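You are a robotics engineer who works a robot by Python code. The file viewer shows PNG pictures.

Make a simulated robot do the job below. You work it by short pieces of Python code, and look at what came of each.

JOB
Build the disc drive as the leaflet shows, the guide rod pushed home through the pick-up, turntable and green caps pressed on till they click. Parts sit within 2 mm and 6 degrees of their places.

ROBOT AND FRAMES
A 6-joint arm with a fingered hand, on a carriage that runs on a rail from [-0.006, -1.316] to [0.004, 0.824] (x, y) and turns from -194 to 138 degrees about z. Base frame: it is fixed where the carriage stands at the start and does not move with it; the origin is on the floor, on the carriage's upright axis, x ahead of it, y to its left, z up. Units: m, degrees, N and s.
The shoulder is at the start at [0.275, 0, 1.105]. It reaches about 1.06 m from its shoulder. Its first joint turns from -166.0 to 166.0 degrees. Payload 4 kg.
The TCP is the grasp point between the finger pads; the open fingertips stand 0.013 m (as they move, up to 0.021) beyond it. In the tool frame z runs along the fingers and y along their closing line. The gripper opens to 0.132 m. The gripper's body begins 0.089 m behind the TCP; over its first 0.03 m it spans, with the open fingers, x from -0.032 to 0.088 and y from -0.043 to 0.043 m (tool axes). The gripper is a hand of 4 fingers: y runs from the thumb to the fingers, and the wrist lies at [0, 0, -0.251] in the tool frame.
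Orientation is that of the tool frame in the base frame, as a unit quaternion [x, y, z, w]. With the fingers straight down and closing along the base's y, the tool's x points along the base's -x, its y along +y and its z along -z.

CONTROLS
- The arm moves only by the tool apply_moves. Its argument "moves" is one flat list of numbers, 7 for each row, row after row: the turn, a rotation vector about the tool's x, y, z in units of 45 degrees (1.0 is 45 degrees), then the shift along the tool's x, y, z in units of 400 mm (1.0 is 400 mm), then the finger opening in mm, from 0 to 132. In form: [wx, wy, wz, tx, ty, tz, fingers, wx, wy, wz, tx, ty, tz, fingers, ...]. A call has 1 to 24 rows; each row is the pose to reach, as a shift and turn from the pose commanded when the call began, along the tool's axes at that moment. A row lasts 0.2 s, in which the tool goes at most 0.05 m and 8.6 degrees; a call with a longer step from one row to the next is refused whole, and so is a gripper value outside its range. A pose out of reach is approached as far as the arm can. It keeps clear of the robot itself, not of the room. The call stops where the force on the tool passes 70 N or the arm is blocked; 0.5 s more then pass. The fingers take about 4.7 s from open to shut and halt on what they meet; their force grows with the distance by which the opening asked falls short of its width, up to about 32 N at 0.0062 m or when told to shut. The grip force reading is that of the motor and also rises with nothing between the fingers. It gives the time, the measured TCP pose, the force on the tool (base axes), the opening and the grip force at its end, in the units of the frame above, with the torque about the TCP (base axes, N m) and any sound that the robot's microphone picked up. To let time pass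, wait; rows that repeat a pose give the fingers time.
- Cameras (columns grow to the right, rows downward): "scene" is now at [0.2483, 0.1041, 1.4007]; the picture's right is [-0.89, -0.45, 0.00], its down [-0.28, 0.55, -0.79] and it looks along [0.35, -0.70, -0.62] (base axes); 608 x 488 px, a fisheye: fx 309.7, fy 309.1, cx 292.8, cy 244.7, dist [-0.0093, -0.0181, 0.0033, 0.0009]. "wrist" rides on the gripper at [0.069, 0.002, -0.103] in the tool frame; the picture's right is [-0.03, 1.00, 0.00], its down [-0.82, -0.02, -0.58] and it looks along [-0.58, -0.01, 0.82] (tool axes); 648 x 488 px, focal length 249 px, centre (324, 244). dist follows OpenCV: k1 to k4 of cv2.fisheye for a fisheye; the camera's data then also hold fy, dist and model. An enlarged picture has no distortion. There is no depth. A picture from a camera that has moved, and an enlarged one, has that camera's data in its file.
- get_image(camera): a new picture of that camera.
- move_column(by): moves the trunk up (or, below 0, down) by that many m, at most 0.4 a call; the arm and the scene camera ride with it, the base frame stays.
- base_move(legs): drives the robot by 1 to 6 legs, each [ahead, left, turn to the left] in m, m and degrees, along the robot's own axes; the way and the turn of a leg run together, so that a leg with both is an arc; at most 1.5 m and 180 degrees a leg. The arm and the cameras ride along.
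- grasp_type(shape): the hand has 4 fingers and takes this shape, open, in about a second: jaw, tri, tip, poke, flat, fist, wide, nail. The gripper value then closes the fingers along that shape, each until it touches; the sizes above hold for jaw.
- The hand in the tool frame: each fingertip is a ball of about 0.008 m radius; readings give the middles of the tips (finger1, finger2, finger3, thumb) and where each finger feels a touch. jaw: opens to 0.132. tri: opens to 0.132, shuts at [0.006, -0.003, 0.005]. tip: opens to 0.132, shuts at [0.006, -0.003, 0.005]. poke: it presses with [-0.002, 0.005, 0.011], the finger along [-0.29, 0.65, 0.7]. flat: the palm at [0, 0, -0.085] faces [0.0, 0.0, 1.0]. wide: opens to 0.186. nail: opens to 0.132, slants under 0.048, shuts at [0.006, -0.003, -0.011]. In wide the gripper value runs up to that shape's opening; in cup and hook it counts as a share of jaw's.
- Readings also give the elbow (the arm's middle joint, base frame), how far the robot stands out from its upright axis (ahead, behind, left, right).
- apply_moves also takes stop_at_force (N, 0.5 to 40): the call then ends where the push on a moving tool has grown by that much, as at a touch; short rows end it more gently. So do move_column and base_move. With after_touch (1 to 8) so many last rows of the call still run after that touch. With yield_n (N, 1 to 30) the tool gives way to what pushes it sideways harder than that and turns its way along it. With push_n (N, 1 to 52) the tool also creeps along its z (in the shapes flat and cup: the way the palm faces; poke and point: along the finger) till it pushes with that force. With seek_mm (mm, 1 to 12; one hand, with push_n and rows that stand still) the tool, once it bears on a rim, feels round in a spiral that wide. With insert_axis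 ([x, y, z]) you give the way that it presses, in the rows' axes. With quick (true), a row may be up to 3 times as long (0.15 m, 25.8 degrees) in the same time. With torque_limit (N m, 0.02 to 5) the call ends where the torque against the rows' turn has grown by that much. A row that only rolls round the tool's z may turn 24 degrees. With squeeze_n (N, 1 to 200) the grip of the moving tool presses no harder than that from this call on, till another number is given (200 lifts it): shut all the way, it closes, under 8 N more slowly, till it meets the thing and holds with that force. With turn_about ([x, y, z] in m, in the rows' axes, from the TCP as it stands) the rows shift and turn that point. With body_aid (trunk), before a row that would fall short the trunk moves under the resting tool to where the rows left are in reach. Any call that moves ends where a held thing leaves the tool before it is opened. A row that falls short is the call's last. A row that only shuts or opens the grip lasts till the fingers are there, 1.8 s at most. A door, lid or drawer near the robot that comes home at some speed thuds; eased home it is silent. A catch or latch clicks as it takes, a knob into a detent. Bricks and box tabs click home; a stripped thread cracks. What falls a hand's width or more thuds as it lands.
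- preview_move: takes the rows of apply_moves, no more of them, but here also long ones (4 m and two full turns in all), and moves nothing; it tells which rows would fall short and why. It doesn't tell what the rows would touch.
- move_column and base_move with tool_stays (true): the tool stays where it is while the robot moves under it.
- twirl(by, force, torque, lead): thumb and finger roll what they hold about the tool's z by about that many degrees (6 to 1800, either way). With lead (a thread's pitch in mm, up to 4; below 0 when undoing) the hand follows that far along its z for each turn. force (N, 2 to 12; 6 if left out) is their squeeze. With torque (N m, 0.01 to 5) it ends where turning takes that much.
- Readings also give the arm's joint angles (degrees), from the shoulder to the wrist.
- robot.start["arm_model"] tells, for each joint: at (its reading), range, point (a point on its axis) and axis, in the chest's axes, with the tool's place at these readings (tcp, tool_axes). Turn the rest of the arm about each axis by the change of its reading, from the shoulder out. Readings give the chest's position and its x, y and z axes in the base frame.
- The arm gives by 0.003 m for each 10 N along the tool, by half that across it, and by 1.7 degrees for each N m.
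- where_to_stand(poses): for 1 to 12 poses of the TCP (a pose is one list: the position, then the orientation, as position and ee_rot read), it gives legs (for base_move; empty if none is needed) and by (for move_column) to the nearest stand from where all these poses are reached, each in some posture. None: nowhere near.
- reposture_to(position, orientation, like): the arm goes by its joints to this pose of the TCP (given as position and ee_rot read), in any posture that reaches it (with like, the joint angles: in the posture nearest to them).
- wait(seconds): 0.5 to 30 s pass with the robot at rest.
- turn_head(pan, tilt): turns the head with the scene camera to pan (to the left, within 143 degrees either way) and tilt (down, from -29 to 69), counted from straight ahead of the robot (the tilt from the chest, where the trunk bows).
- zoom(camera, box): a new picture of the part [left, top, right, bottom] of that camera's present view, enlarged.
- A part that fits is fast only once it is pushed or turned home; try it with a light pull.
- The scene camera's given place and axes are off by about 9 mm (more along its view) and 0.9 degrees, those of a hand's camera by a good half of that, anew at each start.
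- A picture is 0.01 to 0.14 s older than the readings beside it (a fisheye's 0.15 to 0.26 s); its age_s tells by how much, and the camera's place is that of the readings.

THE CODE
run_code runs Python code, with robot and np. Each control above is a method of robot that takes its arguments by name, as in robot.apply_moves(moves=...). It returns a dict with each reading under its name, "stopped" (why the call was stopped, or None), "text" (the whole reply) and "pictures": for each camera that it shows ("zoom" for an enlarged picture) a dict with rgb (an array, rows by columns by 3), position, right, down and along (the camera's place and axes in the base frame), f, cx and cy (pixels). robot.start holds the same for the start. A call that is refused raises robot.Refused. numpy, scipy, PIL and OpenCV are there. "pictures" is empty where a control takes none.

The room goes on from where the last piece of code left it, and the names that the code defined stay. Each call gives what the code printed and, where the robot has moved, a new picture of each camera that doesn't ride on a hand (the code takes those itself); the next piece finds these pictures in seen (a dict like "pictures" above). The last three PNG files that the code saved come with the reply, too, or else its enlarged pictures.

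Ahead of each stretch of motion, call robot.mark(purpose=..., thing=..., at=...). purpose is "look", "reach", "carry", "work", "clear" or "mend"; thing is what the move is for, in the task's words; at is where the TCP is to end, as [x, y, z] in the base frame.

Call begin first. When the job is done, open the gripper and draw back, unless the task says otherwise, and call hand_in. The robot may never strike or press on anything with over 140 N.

Request:
begin()

```text
The code runs in /workdir/runs/start0.
time_s: 0.0
position: [0.5631, -0.1683, 1.1026]
ee_rot: [0.0, 1.0, 0.0, 0.0]
force: [-0.5, -0.2, 0.2]
wrist_torque: [-0.04, 0.01, -0.02]
opening: 0.1319
gripper_force: 0.1
shape: jaw
fingertips: [[0.018, 0.0737, 0.0049], [-0.0186, 0.0742, 0.0046], [-0.0181, -0.0745, 0.0053], [0.0181, -0.0738, 0.005]]
joint angles: [30.4, -5.5, 0.0, 129.3, 0.0, 56.2, -120.4]
elbow: [0.2755, -0.0007, 1.5284]
trunk travel left (down, up): [-0.42, 0.208]
robot x, y, heading: [0.0035, -0.0024, 0.0]
stands out: [0.624, 0.3, 1.055, 1.547]
chest position: [0.2745, -0.0002, 1.1045]
chest axes: [[1.0, 0.0, 0.0], [0.0, 1.0, 0.0], [0.0, 0.0, 1.0]]
head pan, tilt: [-63.3, 38.2]
at 0 s; pictures: scene
```

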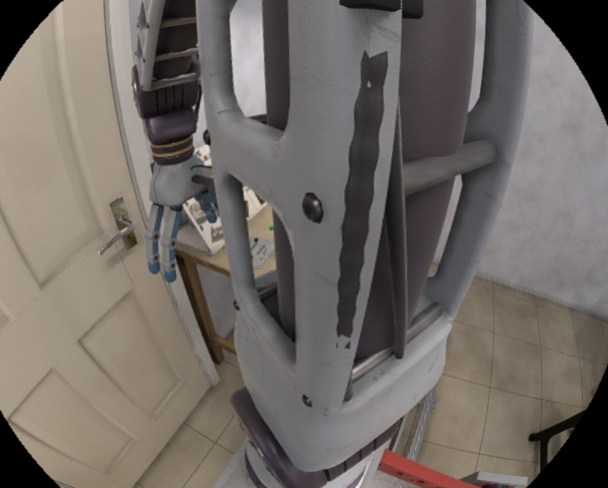

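```python
import json
for k,v in robot.start.items():
    if k not in('pictures',):
        print(k, v)
from PIL import Image
r=robot.get_image(camera='wrist')
p=r['pictures']['wrist']; print({k:v for k,v in p.items() if k!='rgb'})
Image.fromarray(p['rgb']).save('w.png')
r=robot.zoom(camera='scene',box=[150,130,330,310])
p=r['pictures']['zoom']; print({k:v for k,v in p.items() if k!='rgb'}, p['rgb'].shape)
Image.fromarray(p['rgb']).save('z.png')
```

```text
stopped None
text time_s: 0.0
position: [0.5631, -0.1683, 1.1026]
ee_rot: [0.0, 1.0, 0.0, 0.0]
force: [-0.5, -0.2, 0.2]
wrist_torque: [-0.04, 0.01, -0.02]
opening: 0.1319
gripper_force: 0.1
shape: jaw
fingertips: [[0.018, 0.0737, 0.0049], [-0.0186, 0.0742, 0.0046], [-0.0181, -0.0745, 0.0053], [0.0181, -0.0738, 0.005]]
joint angles: [30.4, -5.5, 0.0, 129.3, 0.0, 56.2, -120.4]
elbow: [0.2755, -0.0007, 1.5284]
trunk travel left (down, up): [-0.42, 0.208]
robot x, y, heading: [0.0035, -0.0024, 0.0]
stands out: [0.624, 0.3, 1.055, 1.547]
chest position: [0.2745, -0.0002, 1.1045]
chest axes: [[1.0, 0.0, 0.0], [0.0, 1.0, 0.0], [0.0, 0.0, 1.0]]
head pan, tilt: [-63.3, 38.2]
time_s 0.0
position [0.5631, -0.1683, 1.1026]
ee_rot [0.0, 1.0, 0.0, 0.0]
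force [-0.5, -0.2, 0.2]
wrist_torque [-0.04, 0.01, -0.02]
opening 0.1319
gripper_force 0.1
shape jaw
fingertips [[0.018, 0.0737, 0.0049], [-0.0186, 0.0742, 0.0046], [-0.0181, -0.0745, 0.0053], [0.0181, -0.0738, 0.005]]
joint angles [30.4, -5.5, 0.0, 129.3, 0.0, 56.2, -120.4]
elbow [0.2755, -0.0007, 1.5284]
trunk travel left (down, up) [-0.42, 0.208]
robot x, y, heading [0.0035, -0.0024, 0.0]
stands out [0.624, 0.3, 1.055, 1.547]
chest position [0.2745, -0.0002, 1.1045]
chest axes [[1.0, 0.0, 0.0], [0.0, 1.0, 0.0], [0.0, 0.0, 1.0]]
head pan, tilt [-63.3, 38.2]
arm_model {'at': [30.4, -5.53, 0.0, 129.31, 0.0, 56.22, -120.4], 'range': [[-164.0, 164.0], [-84.0, 118.0], [0.0, 0.0], [2.0, 147.0], [-164.0, 164.0], [-115.0, 115.0], [-172.0, 172.0]], 'point': [[0.0, 0.0, -0.1625], [0.0, 0.0, 0.0], [-0.0106, 0.0062, 0.1266], [-0.0008, 0.0005, 0.4259], [0.1046, -0.0614, 0.3923], [0.2879, -0.1689, 0.2501], [0.2879, -0.1689, 0.1801]], 'axis': [[0.0, 0.0, -1.0], [0.5061, 0.8625, 0.0], [0.0, 0.0, 0.0], [0.5061, 0.8625, 0.0], [0.7168, -0.4206, -0.5561], [0.506, 0.8625, -0.0001], [-0.0001, 0.0, -1.0]], 'slides': [False, False, False, False, False, False, False], 'tcp': [0.2879, -0.1689, -0.0013], 'tool_axes': [[-1.0, 0.0, 0.0001], [0.0, 1.0, 0.0], [-0.0001, 0.0, -1.0]]}
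{'position': array([ 0.494 , -0.1668,  1.2073]), 'right': array([2.590e-02, 9.997e-01, 3.000e-04]), 'down': array([ 0.8158, -0.0213,  0.578 ]), 'along': array([ 0.5778, -0.0147, -0.8161]), 'f': 249.0, 'cx': 324.0, 'cy': 244.0, 'age_s': 0.049}
{'position': array([0.2483, 0.1041, 1.4007]), 'right': array([-0.8934, -0.4492,  0.    ]), 'down': array([-0.2777,  0.5524, -0.7859]), 'along': array([ 0.353 , -0.7022, -0.6183]), 'f': 925.7, 'cx': 489.1, 'cy': 392.7, 'age_s': 0.195} (608, 608, 3)
at 0 s; pictures: w.png, z.png
```

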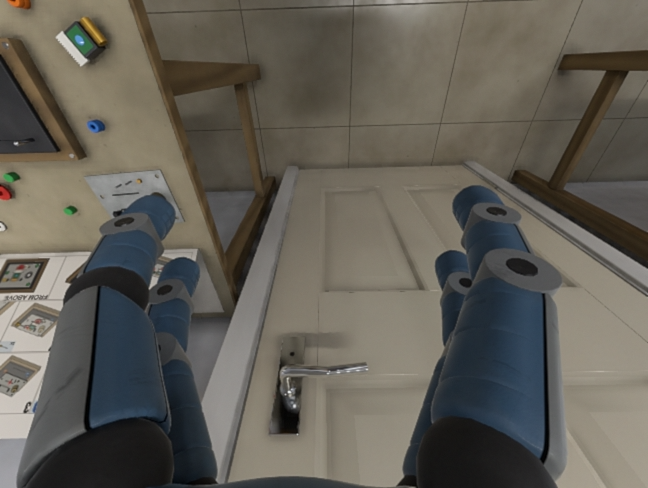

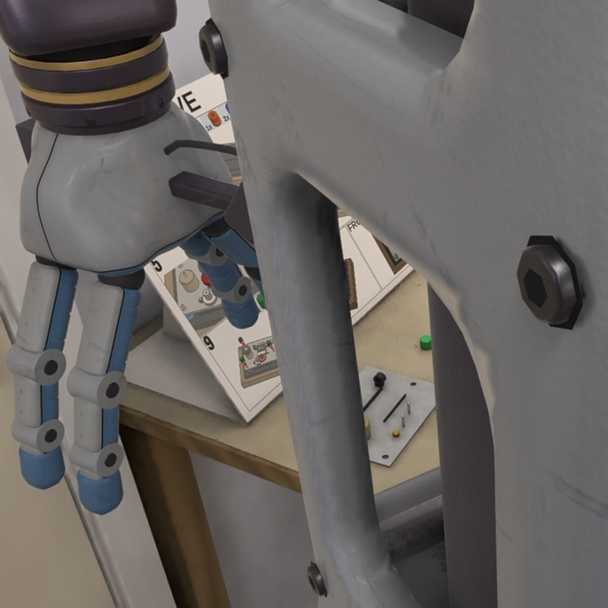

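```python
import cv2
from scipy.spatial.transform import Rotation as R
np.set_printoptions(precision=4,suppress=True,linewidth=160)
def ray(p,u,v):
    if 'dist' in p and p.get('dist') is not None:
        K=np.array([[p['f'],0,p['cx']],[0,p.get('fy',p['f']),p['cy']],[0,0,1.]])
        x,y=cv2.fisheye.undistortPoints(np.array([[[u,v]]],float),K,np.array(p['dist'],float))[0,0]
    else:
        x=(u-p['cx'])/p['f']; y=(v-p['cy'])/p['f']
    d=np.array(p['along'])+x*np.array(p['right'])+y*np.array(p['down'])
    return np.array(p['position'],float), d/np.linalg.norm(d)
def onz(p,u,v,z):
    o,d=ray(p,u,v); return o+d*(z-o[2])/d[2]
def tri(*obs):
    A=np.zeros((3,3));b=np.zeros(3);L=[]
    for p,u,v in obs:
        o,d=ray(p,u,v);M=np.eye(3)-np.outer(d,d);A+=M;b+=M@o;L.append((o,M))
    x=np.linalg.solve(A,b)
    return x,[round(float(np.linalg.norm(M@(x-o))),4) for o,M in L]
def proj(p,X):
    d=np.array(X,float)-np.array(p['position'])
    x=d@np.array(p['right']);y=d@np.array(p['down']);z=d@np.array(p['along'])
    if p.get('dist') is not None:
        K=np.array([[p['f'],0,p['cx']],[0,p.get('fy',p['f']),p['cy']],[0,0,1.]])
        return cv2.fisheye.distortPoints(np.array([[[x/z,y/z]]]),K,np.array(p['dist'],float))[0,0]
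    return np.array([p['cx']+p['f']*x/z,p['cy']+p['f']*y/z])
z0=p
w0=robot.get_image(camera='wrist')['pictures']['wrist']
print(tri((z0,425,341),(w0,70,209)))
print(tri((z0,396,434),(w0,139,181)))
zt=tri((z0,396,434),(w0,139,181))[0][2]
for uv in [(132,0),(225,312),(85,158),(22,38),(80,42),(96,126),(198,250),(0,252)]:
    print(uv,onz(w0,*uv,zt))
def zoom(cam,box,name=None):
    p=robot.zoom(camera=cam,box=[float(b) for b in box])['pictures']['zoom']
    if name: Image.fromarray(p['rgb']).save(name)
    return p
a=zoom('wrist',[0,0,240,240],'a.png')
b=zoom('wrist',[0,240,240,480],'b.png')
print(robot.start['pictures']['scene'].keys())
```

```text
(array([ 0.6783, -0.5995,  0.8278]), [0.0023, 0.0023])
(array([ 0.6449, -0.4834,  0.7976]), [0.0032, 0.0032])
(132, 0) [ 0.4224 -0.3934  0.7976]
(225, 312) [ 0.9858 -0.4269  0.7976]
(85, 158) [ 0.6033 -0.5567  0.7976]
(22, 38) [ 0.4533 -0.5495  0.7976]
(80, 42) [ 0.4591 -0.4782  0.7976]
(96, 126) [ 0.5569 -0.5125  0.7976]
(198, 250) [ 0.7924 -0.4329  0.7976]
(0, 252) [ 0.7868 -0.8426  0.7976]
dict_keys(['position', 'right', 'down', 'along', 'f', 'cx', 'cy', 'fy', 'dist', 'model', 'age_s', 'rgb'])
at 0 s; pictures: a.png, b.png
```

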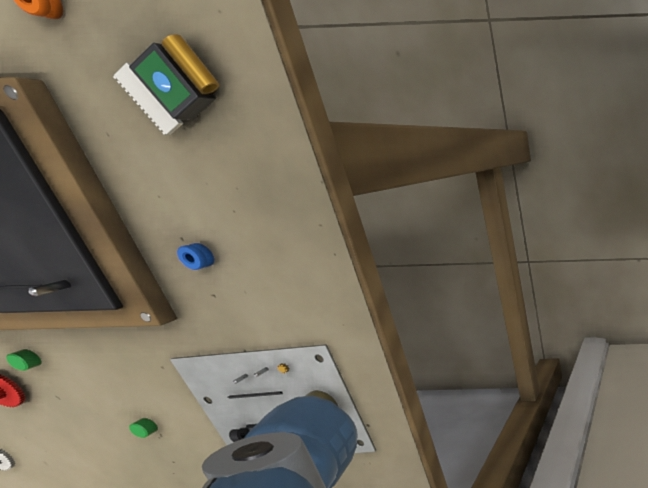

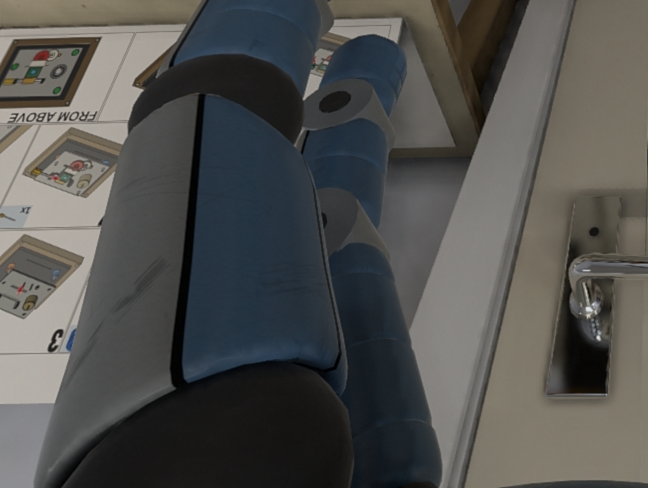

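```python
for uv in [(259,65),(259,80),(275,178)]:
    print(uv,onz(w0,*uv,0))
s0=robot.start['pictures']['scene']
a=zoom('scene',[200,280,608,488],'a.png')
b=zoom('scene',[380,150,608,400],'b.png')
for uv in [(432,275),(435,395),(420,450),(222,362)]:
    print(uv,onz(s0,*uv,0))
print(robot.where_to_stand(poses=[[0.46,-0.48,0.82,0,1,0,0],[0.65,-0.5,0.82,0,1,0,0],[0.53,-0.67,0.84,0,1,0,0],[0.5,-0.9,0.82,0,1,0,0]])['text'])
```

```text
(259, 65) [ 0.4789 -0.422   0.    ]
(259, 80) [ 0.528  -0.4307  0.    ]
(275, 178) [ 0.938  -0.4231  0.    ]
(432, 275) [ 0.0281 -1.6167  0.    ]
(435, 395) [-0.1403 -0.7141  0.    ]
(420, 450) [-0.1417 -0.4009  0.    ]
(222, 362) [ 0.9335 -0.4432 -0.    ]
legs: [[-0.0014, -0.3043, 0.0], [0.0, 0.0, -15.0]]
by: 0.1
at 0 s; pictures: scene, a.png, b.png
```

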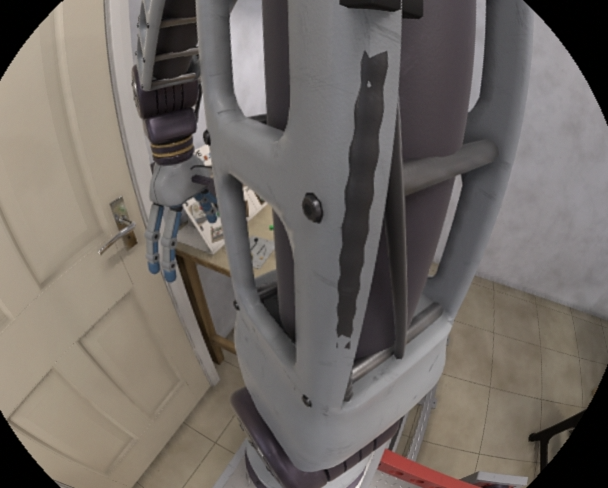

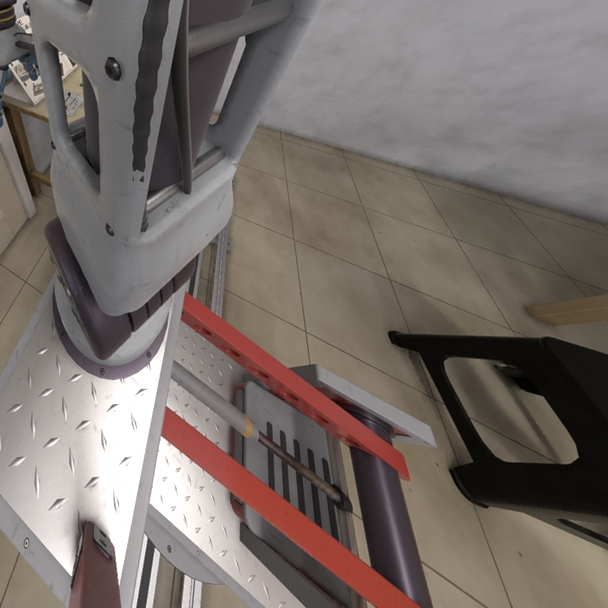

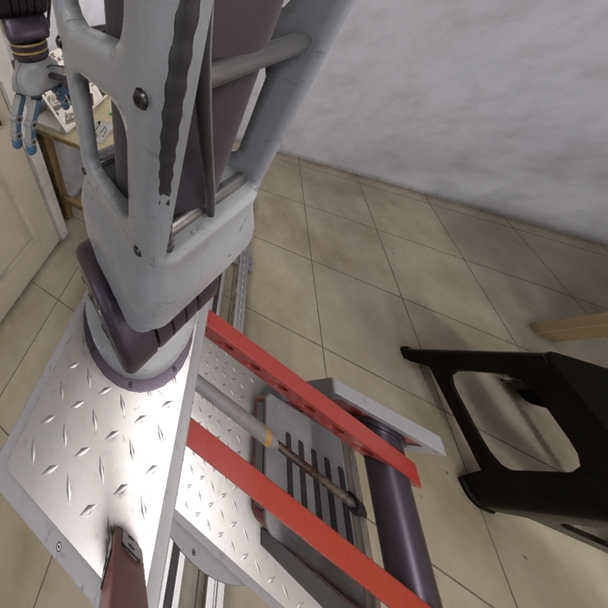

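```python
for z in (0.66,0.7,0.75,0.8):
    print(z,[onz(b,*uv,z) for uv in [(0,485),(77,295),(215,330),(148,388),(82,335),(205,335)]])
c=zoom('scene',[215,170,305,330],'c.png')
d=zoom('scene',[390,170,490,330],'d.png')
for y in (-0.9,-1.1,-1.3,-1.6):
    print(y,robot.where_to_stand(poses=[[1.0,y+0.3,1.0,0,1,0,0]])['text'])
```

```text
0.66 [array([0.4098, 0.2748, 0.66  ]), array([ 0.4548, -0.0115,  0.66  ]), array([ 0.107 , -0.1064,  0.66  ]), array([0.2195, 0.0548, 0.66  ]), array([0.3954, 0.0489, 0.66  ]), array([ 0.1272, -0.0859,  0.66  ])]
0.7 [array([0.4011, 0.2655, 0.7   ]), array([ 0.4437, -0.0053,  0.7   ]), array([ 0.1146, -0.095 ,  0.7   ]), array([0.2211, 0.0575, 0.7   ]), array([0.3875, 0.0519, 0.7   ]), array([ 0.1337, -0.0757,  0.7   ])]
0.75 [array([0.3902, 0.254 , 0.75  ]), array([0.4297, 0.0025, 0.75  ]), array([ 0.1241, -0.0808,  0.75  ]), array([0.223 , 0.0608, 0.75  ]), array([0.3775, 0.0556, 0.75  ]), array([ 0.1419, -0.0628,  0.75  ])]
0.8 [array([0.3793, 0.2425, 0.8   ]), array([0.4158, 0.0104, 0.8   ]), array([ 0.1337, -0.0666,  0.8   ]), array([0.225 , 0.0641, 0.8   ]), array([0.3676, 0.0594, 0.8   ]), array([ 0.1501, -0.05  ,  0.8   ])]
-0.9 legs: [[-0.0024, -0.5293, 0.0]]
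by: 0.0
-1.1 legs: [[-0.003, -0.6793, 0.0]]
by: 0.0
-1.3 legs: [[-0.004, -0.9043, 0.0]]
by: 0.0
-1.6 legs: [[-0.0054, -1.2043, 0.0]]
by: 0.0
at 0 s; pictures: scene, c.png, d.png
```

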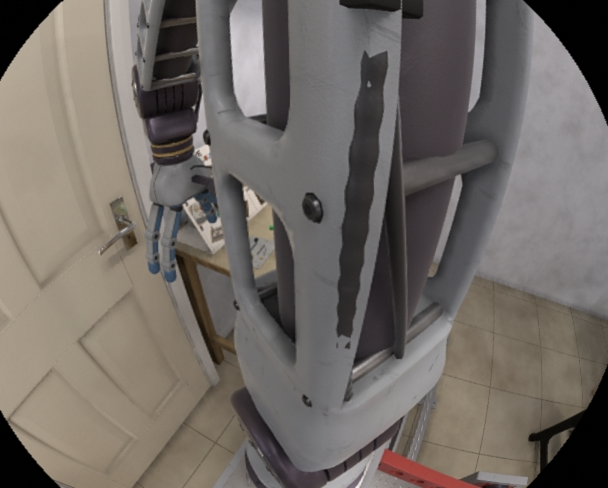

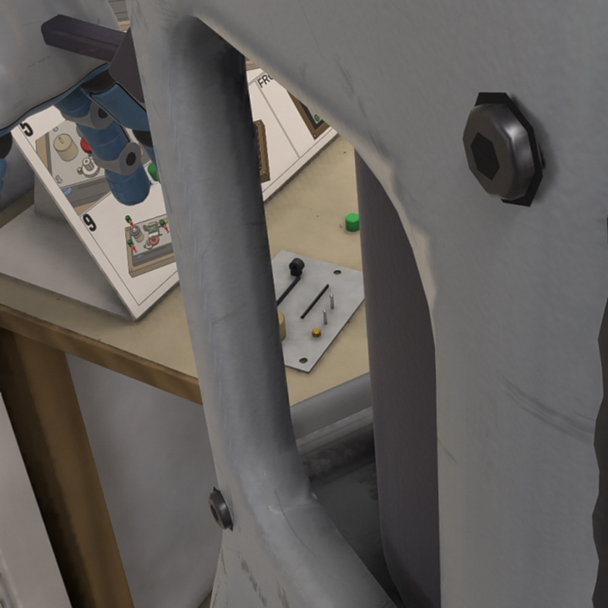

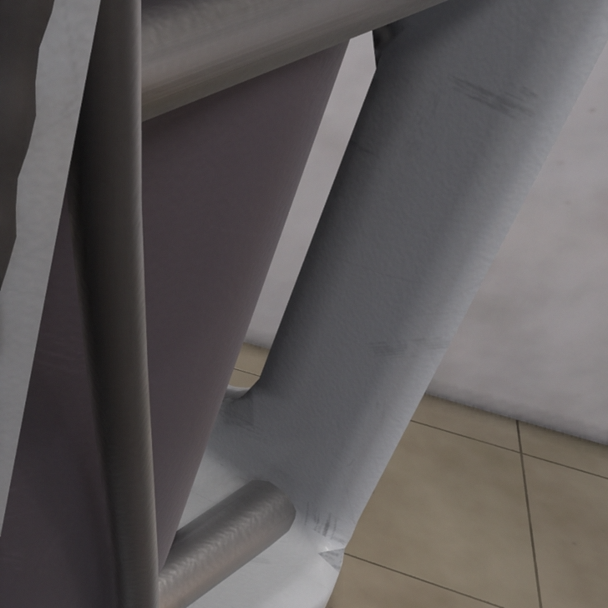

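```python
robot.mark(purpose='reach',thing='disc drive parts on the table',at=[0.32,-0.69,1.10])
r=robot.base_move(legs=[[0,-0.2,0],[0,0,-40]])
print(r['text'])
robot.mark(purpose='look',thing='leaflet and parts',at=r['position'])
r=robot.turn_head(pan=-8,tilt=46)
print(r['text'])
w1=robot.get_image(camera='wrist')['pictures']['wrist']
Image.fromarray(w1['rgb']).save('w.png')
```

```text
time_s: 3.3
position: [0.3258, -0.6903, 1.1033]
ee_rot: [0.338, 0.941, 0.0, 0.0]
force: [0.1, 0.3, 0.4]
wrist_torque: [0.0, -0.04, -0.03]
opening: 0.1319
gripper_force: 0.1
shape: jaw
fingertips: [[0.018, 0.0737, 0.0049], [-0.0186, 0.0742, 0.0046], [-0.0181, -0.0745, 0.0053], [0.0181, -0.0738, 0.005]]
joint angles: [30.5, -5.5, 0.0, 129.3, 0.1, 56.2, -120.6]
elbow: [0.2124, -0.3751, 1.5282]
trunk travel left (down, up): [-0.42, 0.208]
robot x, y, heading: [-0.0022, -0.2042, -39.3]
stands out: [0.951, 0.896, 1.055, 1.123]
chest position: [0.2117, -0.3787, 1.1044]
chest axes: [[0.7716, -0.6362, 0.0], [0.6362, 0.7716, 0.0002], [-0.0001, -0.0002, 1.0]]
head pan, tilt: [-63.3, 38.2]
time_s: 5.0
position: [0.3259, -0.6901, 1.1034]
ee_rot: [0.338, 0.941, -0.001, -0.001]
force: [0.8, 0.3, 0.4]
wrist_torque: [-0.01, 0.01, 0.01]
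opening: 0.1319
gripper_force: 0.0
shape: jaw
fingertips: [[0.018, 0.0737, 0.0049], [-0.0186, 0.0742, 0.0046], [-0.0181, -0.0745, 0.0053], [0.0181, -0.0738, 0.005]]
joint angles: [30.4, -5.5, 0.0, 129.3, 0.0, 56.2, -120.4]
elbow: [0.2124, -0.3751, 1.5282]
trunk travel left (down, up): [-0.42, 0.208]
robot x, y, heading: [-0.0023, -0.2042, -39.3]
stands out: [0.951, 0.896, 1.055, 1.123]
chest position: [0.2118, -0.3785, 1.1044]
chest axes: [[0.7715, -0.6363, 0.0], [0.6363, 0.7715, 0.0], [0.0, 0.0, 1.0]]
head pan, tilt: [-8.1, 46.0]
at 5 s; pictures: scene, w.png
```

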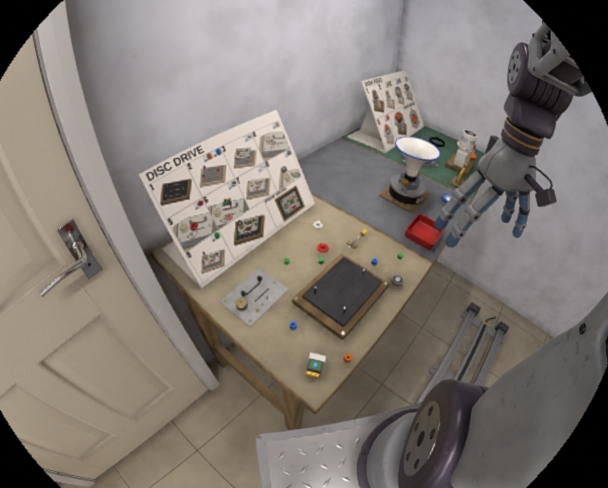

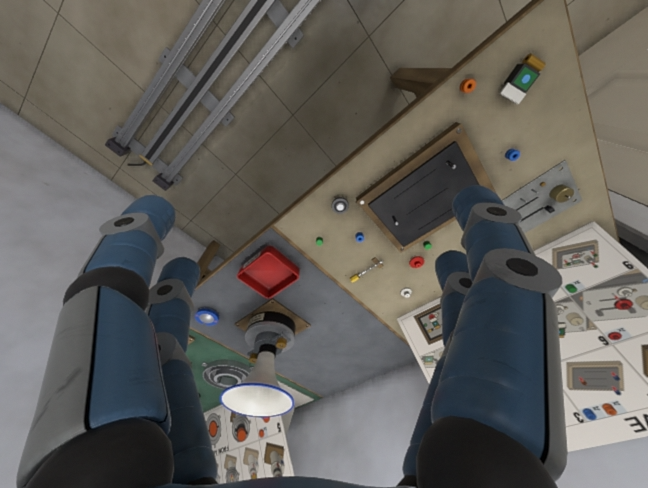

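```python
s1=seen['scene']
a=zoom('scene',[135,105,320,290],'a.png')
b=zoom('scene',[145,140,235,230],'b.png')
c=zoom('scene',[215,115,305,205],'c.png')
```

```text
at 5 s; pictures: a.png, b.png, c.png
```

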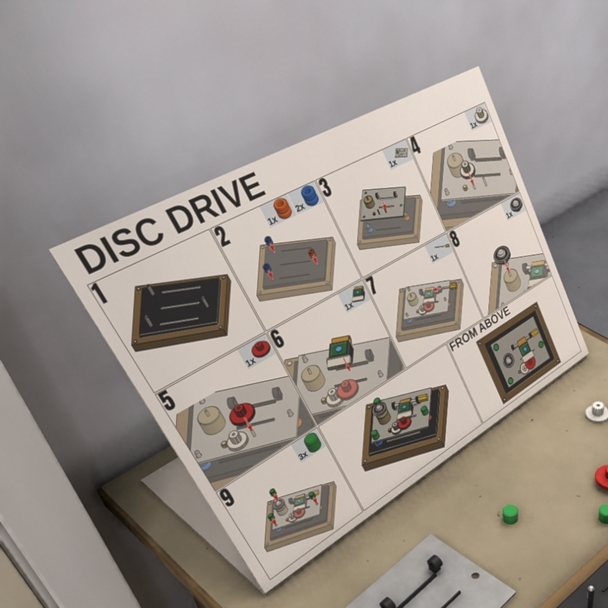

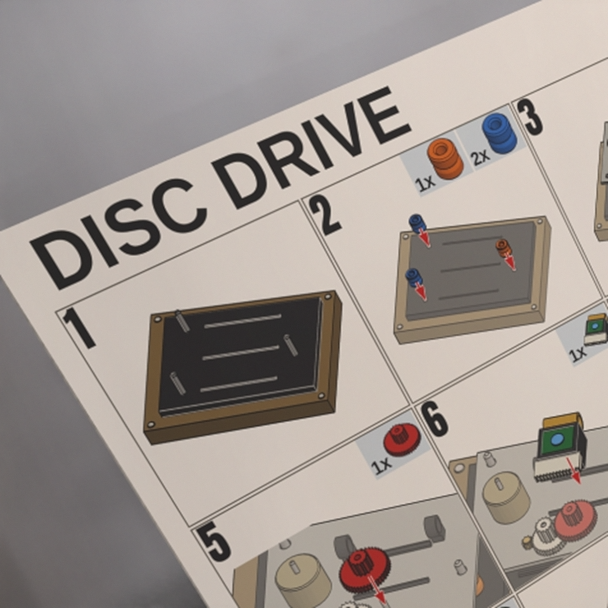

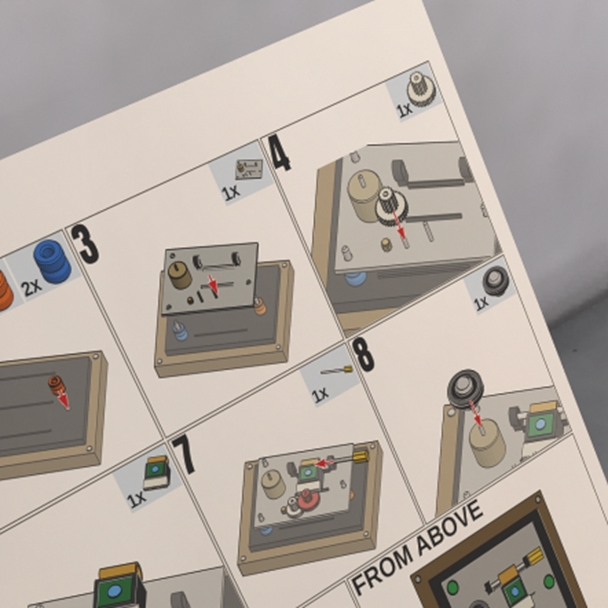

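```python
# rectified leaflet from the scene camera
cor=[(50,249),(479,67),(588,355),(266,592)]
def ncoord(p,u,v):
    o,d=ray(p,u,v); return np.array([d@s1['right'],d@s1['down']])/(d@s1['along'])
N=np.array([ncoord(a,*c_) for c_ in cor],np.float32)
W_,H_=2000,1500
Hm=cv2.getPerspectiveTransform(np.array([[0,0],[W_,0],[W_,H_],[0,H_]],np.float32),N)
def zavg(cam,box,n=3):
    ps=[robot.zoom(camera=cam,box=[float(b) for b in box])['pictures']['zoom'] for i in range(n)]
    p=dict(ps[0]); p['rgb']=np.mean([q['rgb'].astype(float) for q in ps],0).round().astype(np.uint8); return p
def panel(x0,y0,x1,y1,sc=1.6):
    xs,ys=np.meshgrid(np.arange(x0,x1,1/sc),np.arange(y0,y1,1/sc))
    n=cv2.perspectiveTransform(np.stack([xs,ys],-1).astype(np.float32),Hm)
    D=s1['along']+n[...,:1]*s1['right']+n[...,1:]*s1['down']
    cc=proj(s1,s1['position']+D[D.shape[0]//2,D.shape[1]//2])
    p=zavg('scene',[cc[0]-35,cc[1]-35,cc[0]+35,cc[1]+35],2)
    z=D@p['along'];u=p['cx']+p['f']*(D@p['right'])/z;v=p['cy']+p['f']*(D@p['down'])/z
    return cv2.remap(p['rgb'],u.astype(np.float32),v.astype(np.float32),cv2.INTER_CUBIC)
P={}
for i in range(3):
    for j in range(4):
        P[i,j]=panel(20+j*485,170+i*430,20+j*485+500,170+i*430+450,1.5)
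Image.fromarray(np.vstack([np.hstack([P[0,0],P[0,1]]),np.hstack([P[0,2],P[0,3]])])).save('a.png')
Image.fromarray(np.vstack([np.hstack([P[1,0],P[1,1]]),np.hstack([P[1,2],P[1,3]])])).save('b.png')
Image.fromarray(np.vstack([np.hstack([P[2,0],P[2,3]]),np.hstack([P[2,1],P[2,2]])])).save('c.png')
```

```text
at 5 s; pictures: a.png, b.png, c.png
```

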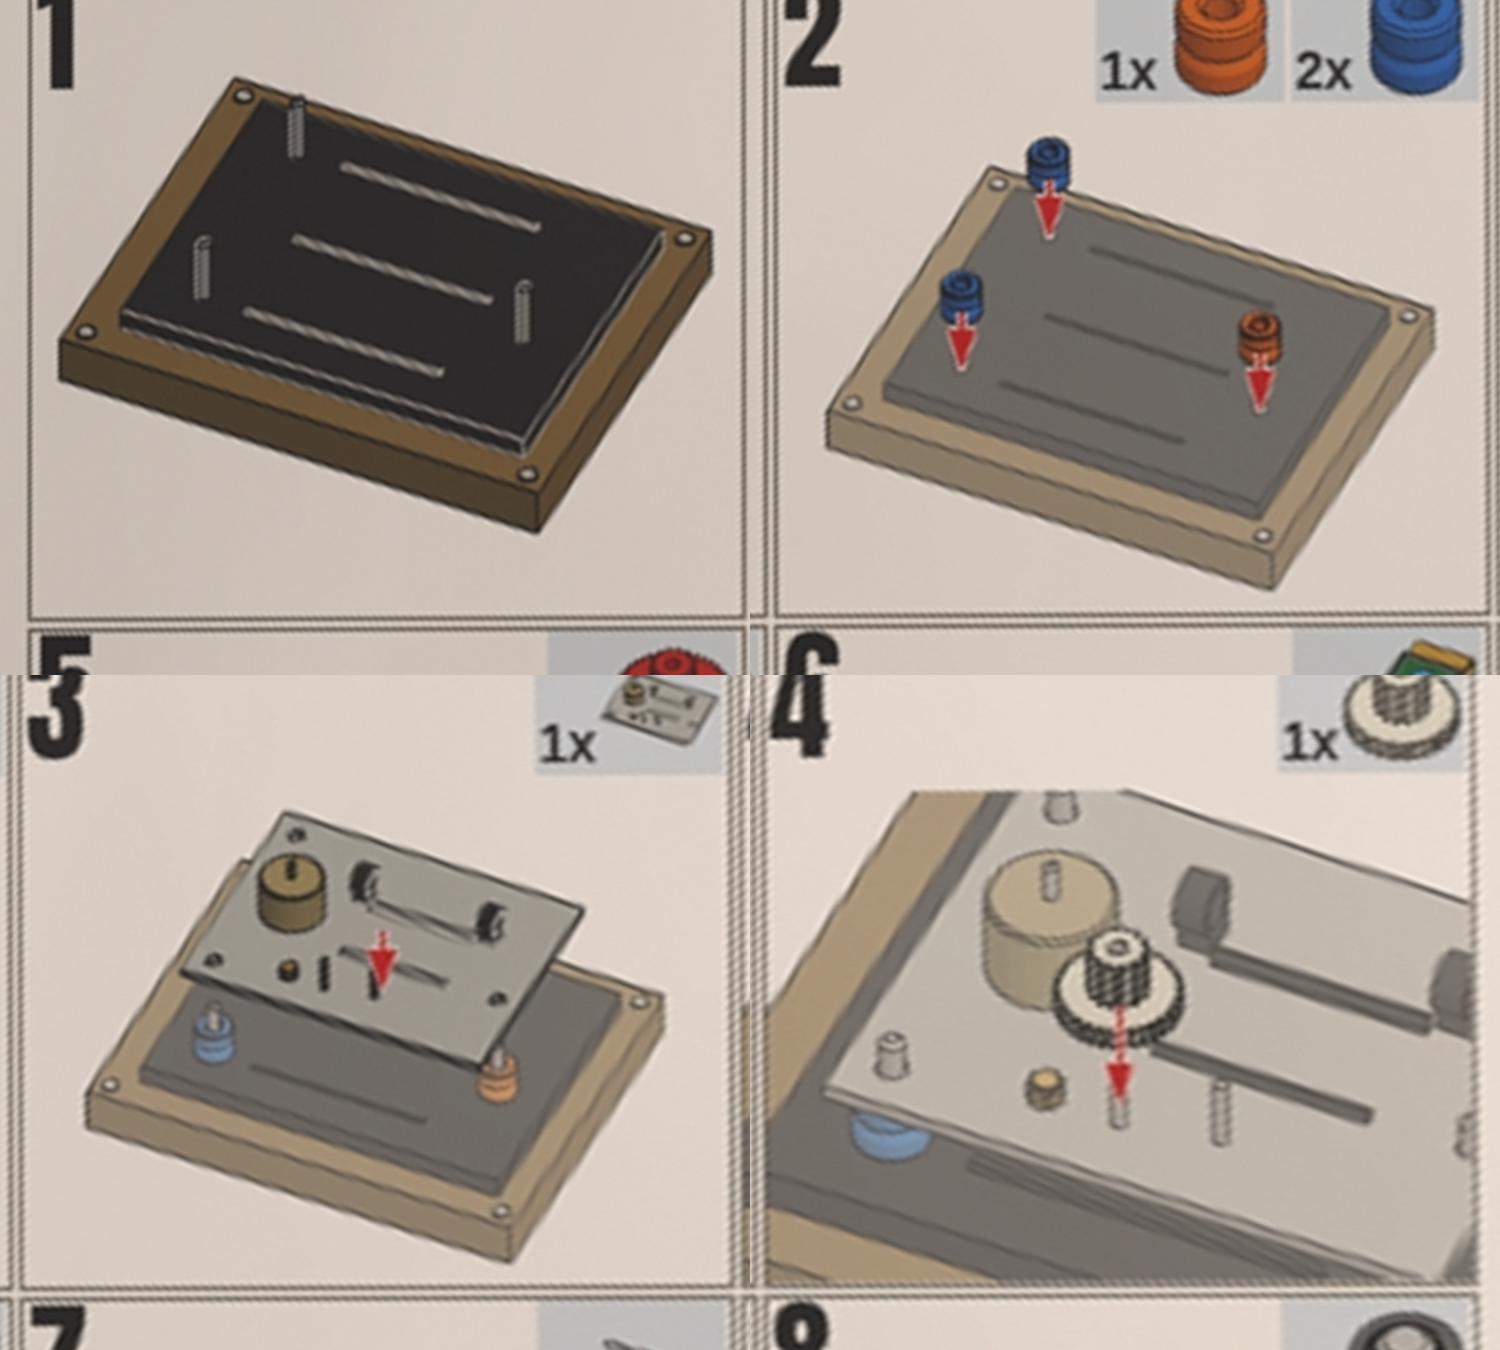

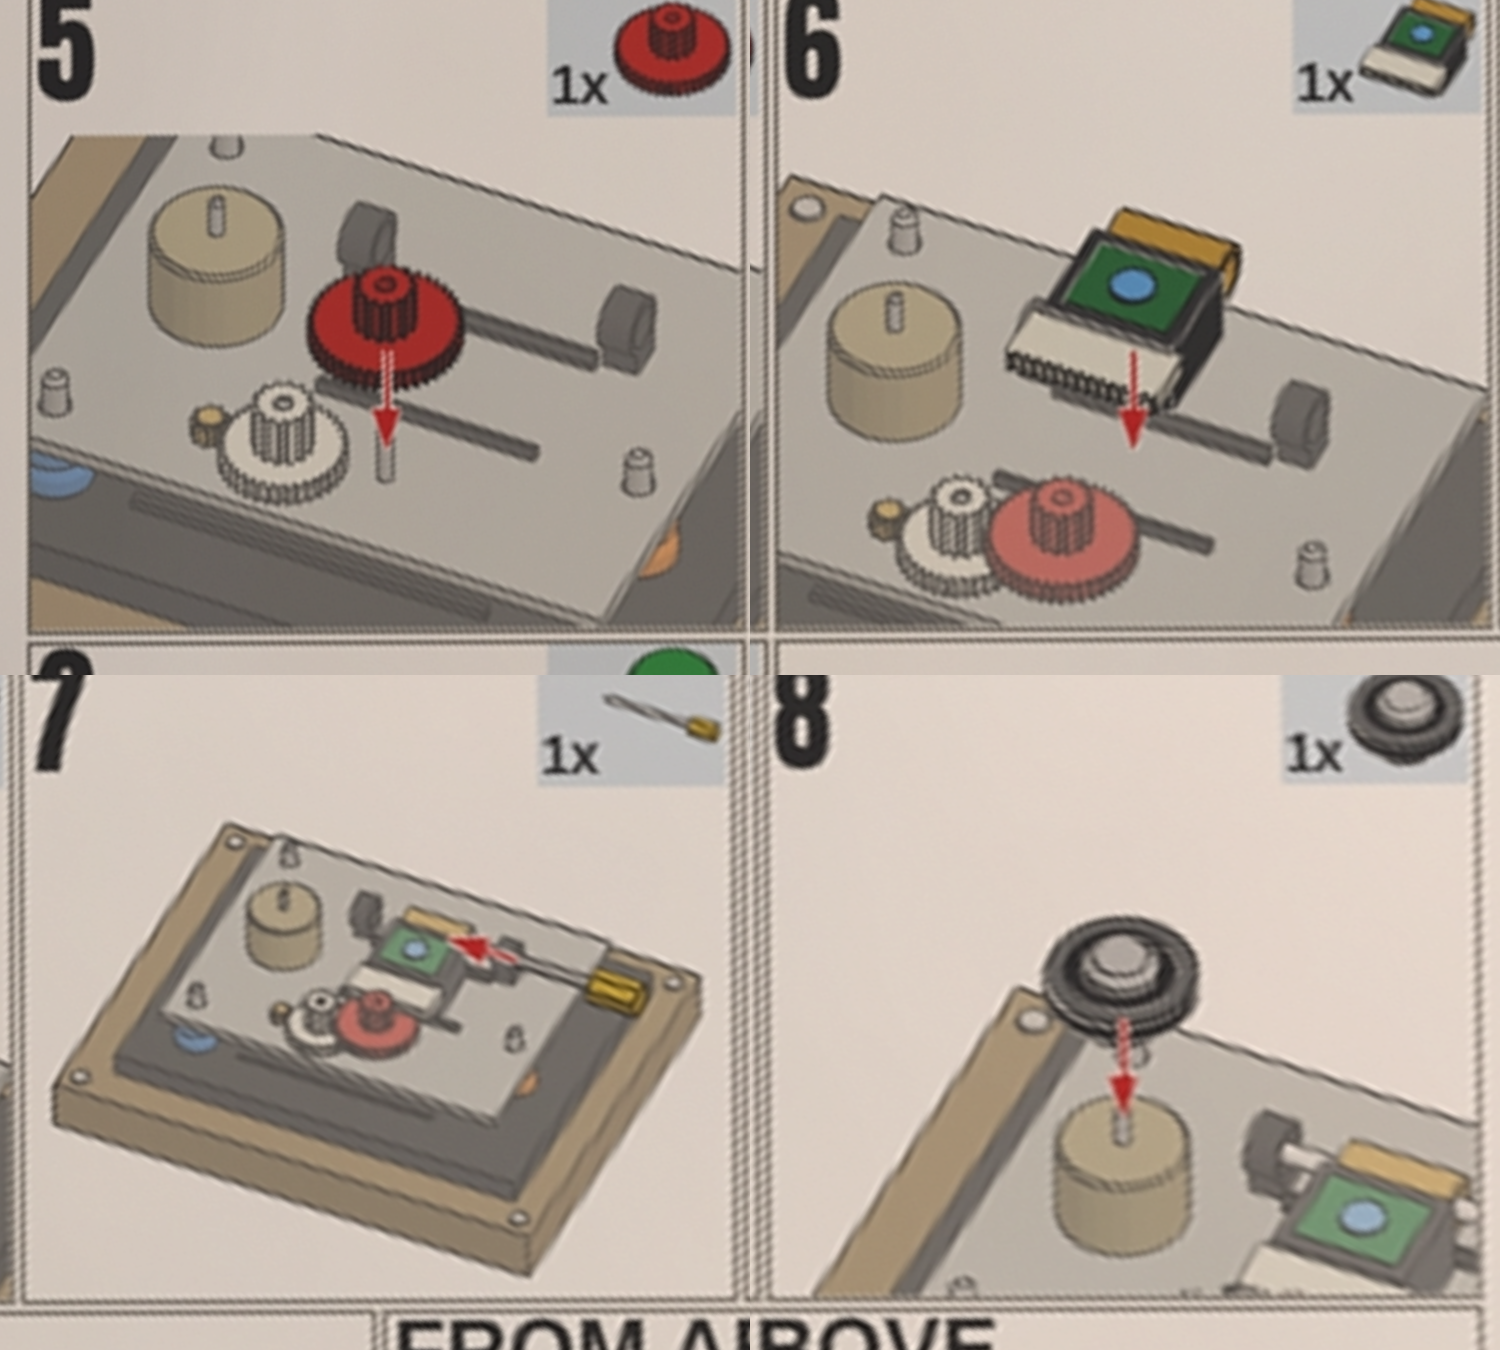

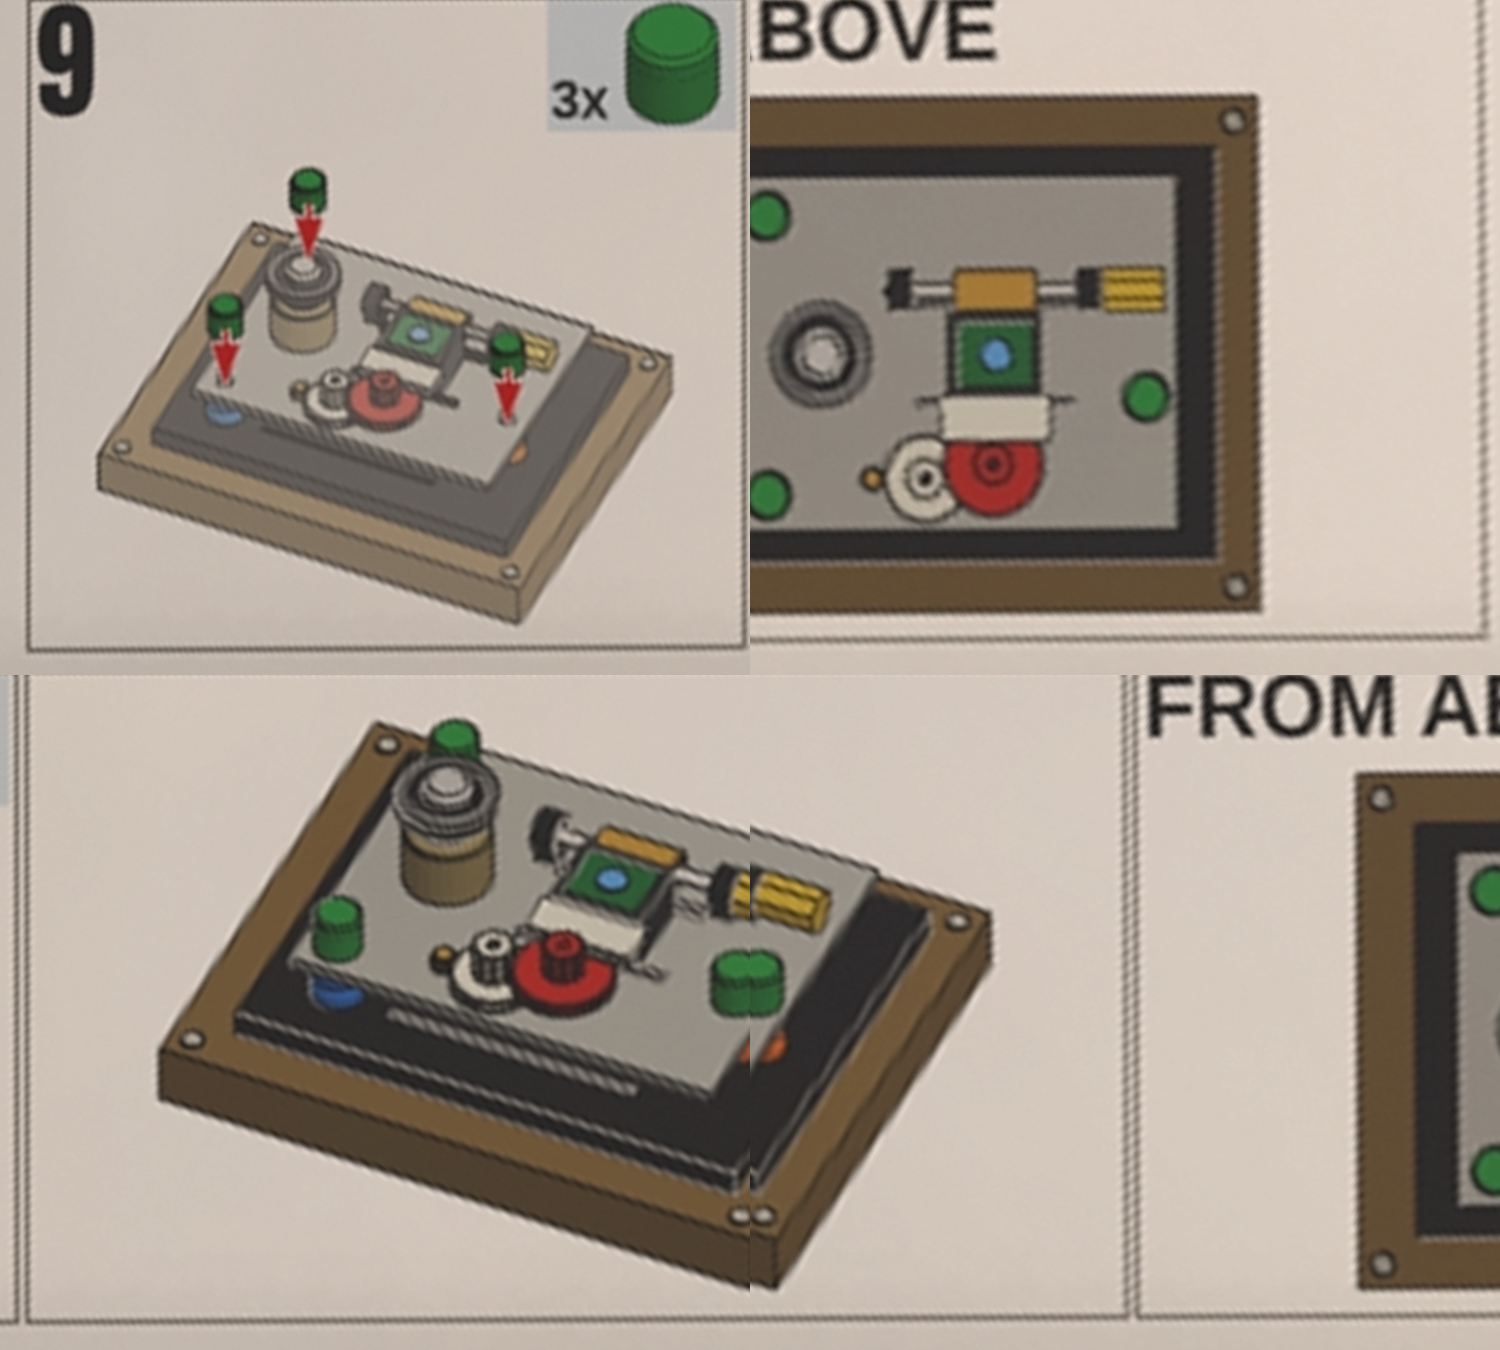

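```python
def grid(ps,name,cols=2,sc=1.0):
    ims=[p['rgb'] if isinstance(p,dict) else p for p in ps]
    h=max(i.shape[0] for i in ims);w=max(i.shape[1] for i in ims)
    rows=(len(ims)+cols-1)//cols
    G=np.zeros((rows*h,cols*w,3),np.uint8)
    for k,i in enumerate(ims): G[k//cols*h:k//cols*h+i.shape[0],k%cols*w:k%cols*w+i.shape[1]]=i
    if sc!=1: G=cv2.resize(G,None,fx=sc,fy=sc,interpolation=cv2.INTER_CUBIC)
    Image.fromarray(G).save(name)
def zc(cam,u,v,h,n=2): return zavg(cam,[u-h,v-h,u+h,v+h],n)
S=[zc('scene',255,297,45),zc('scene',342,297,52),zc('scene',320,350,45),zc('scene',355,250,55)]
grid(S,'a.png')
Wz=[zc('wrist',500,80,42),zc('wrist',535,185,45),zc('wrist',420,185,60),zc('wrist',365,255,55)]
grid(Wz,'b.png')
Image.fromarray(panel(1230,1030,1990,1480,2)).save('c.png')
```

```text
at 5 s; pictures: a.png, b.png, c.png
```

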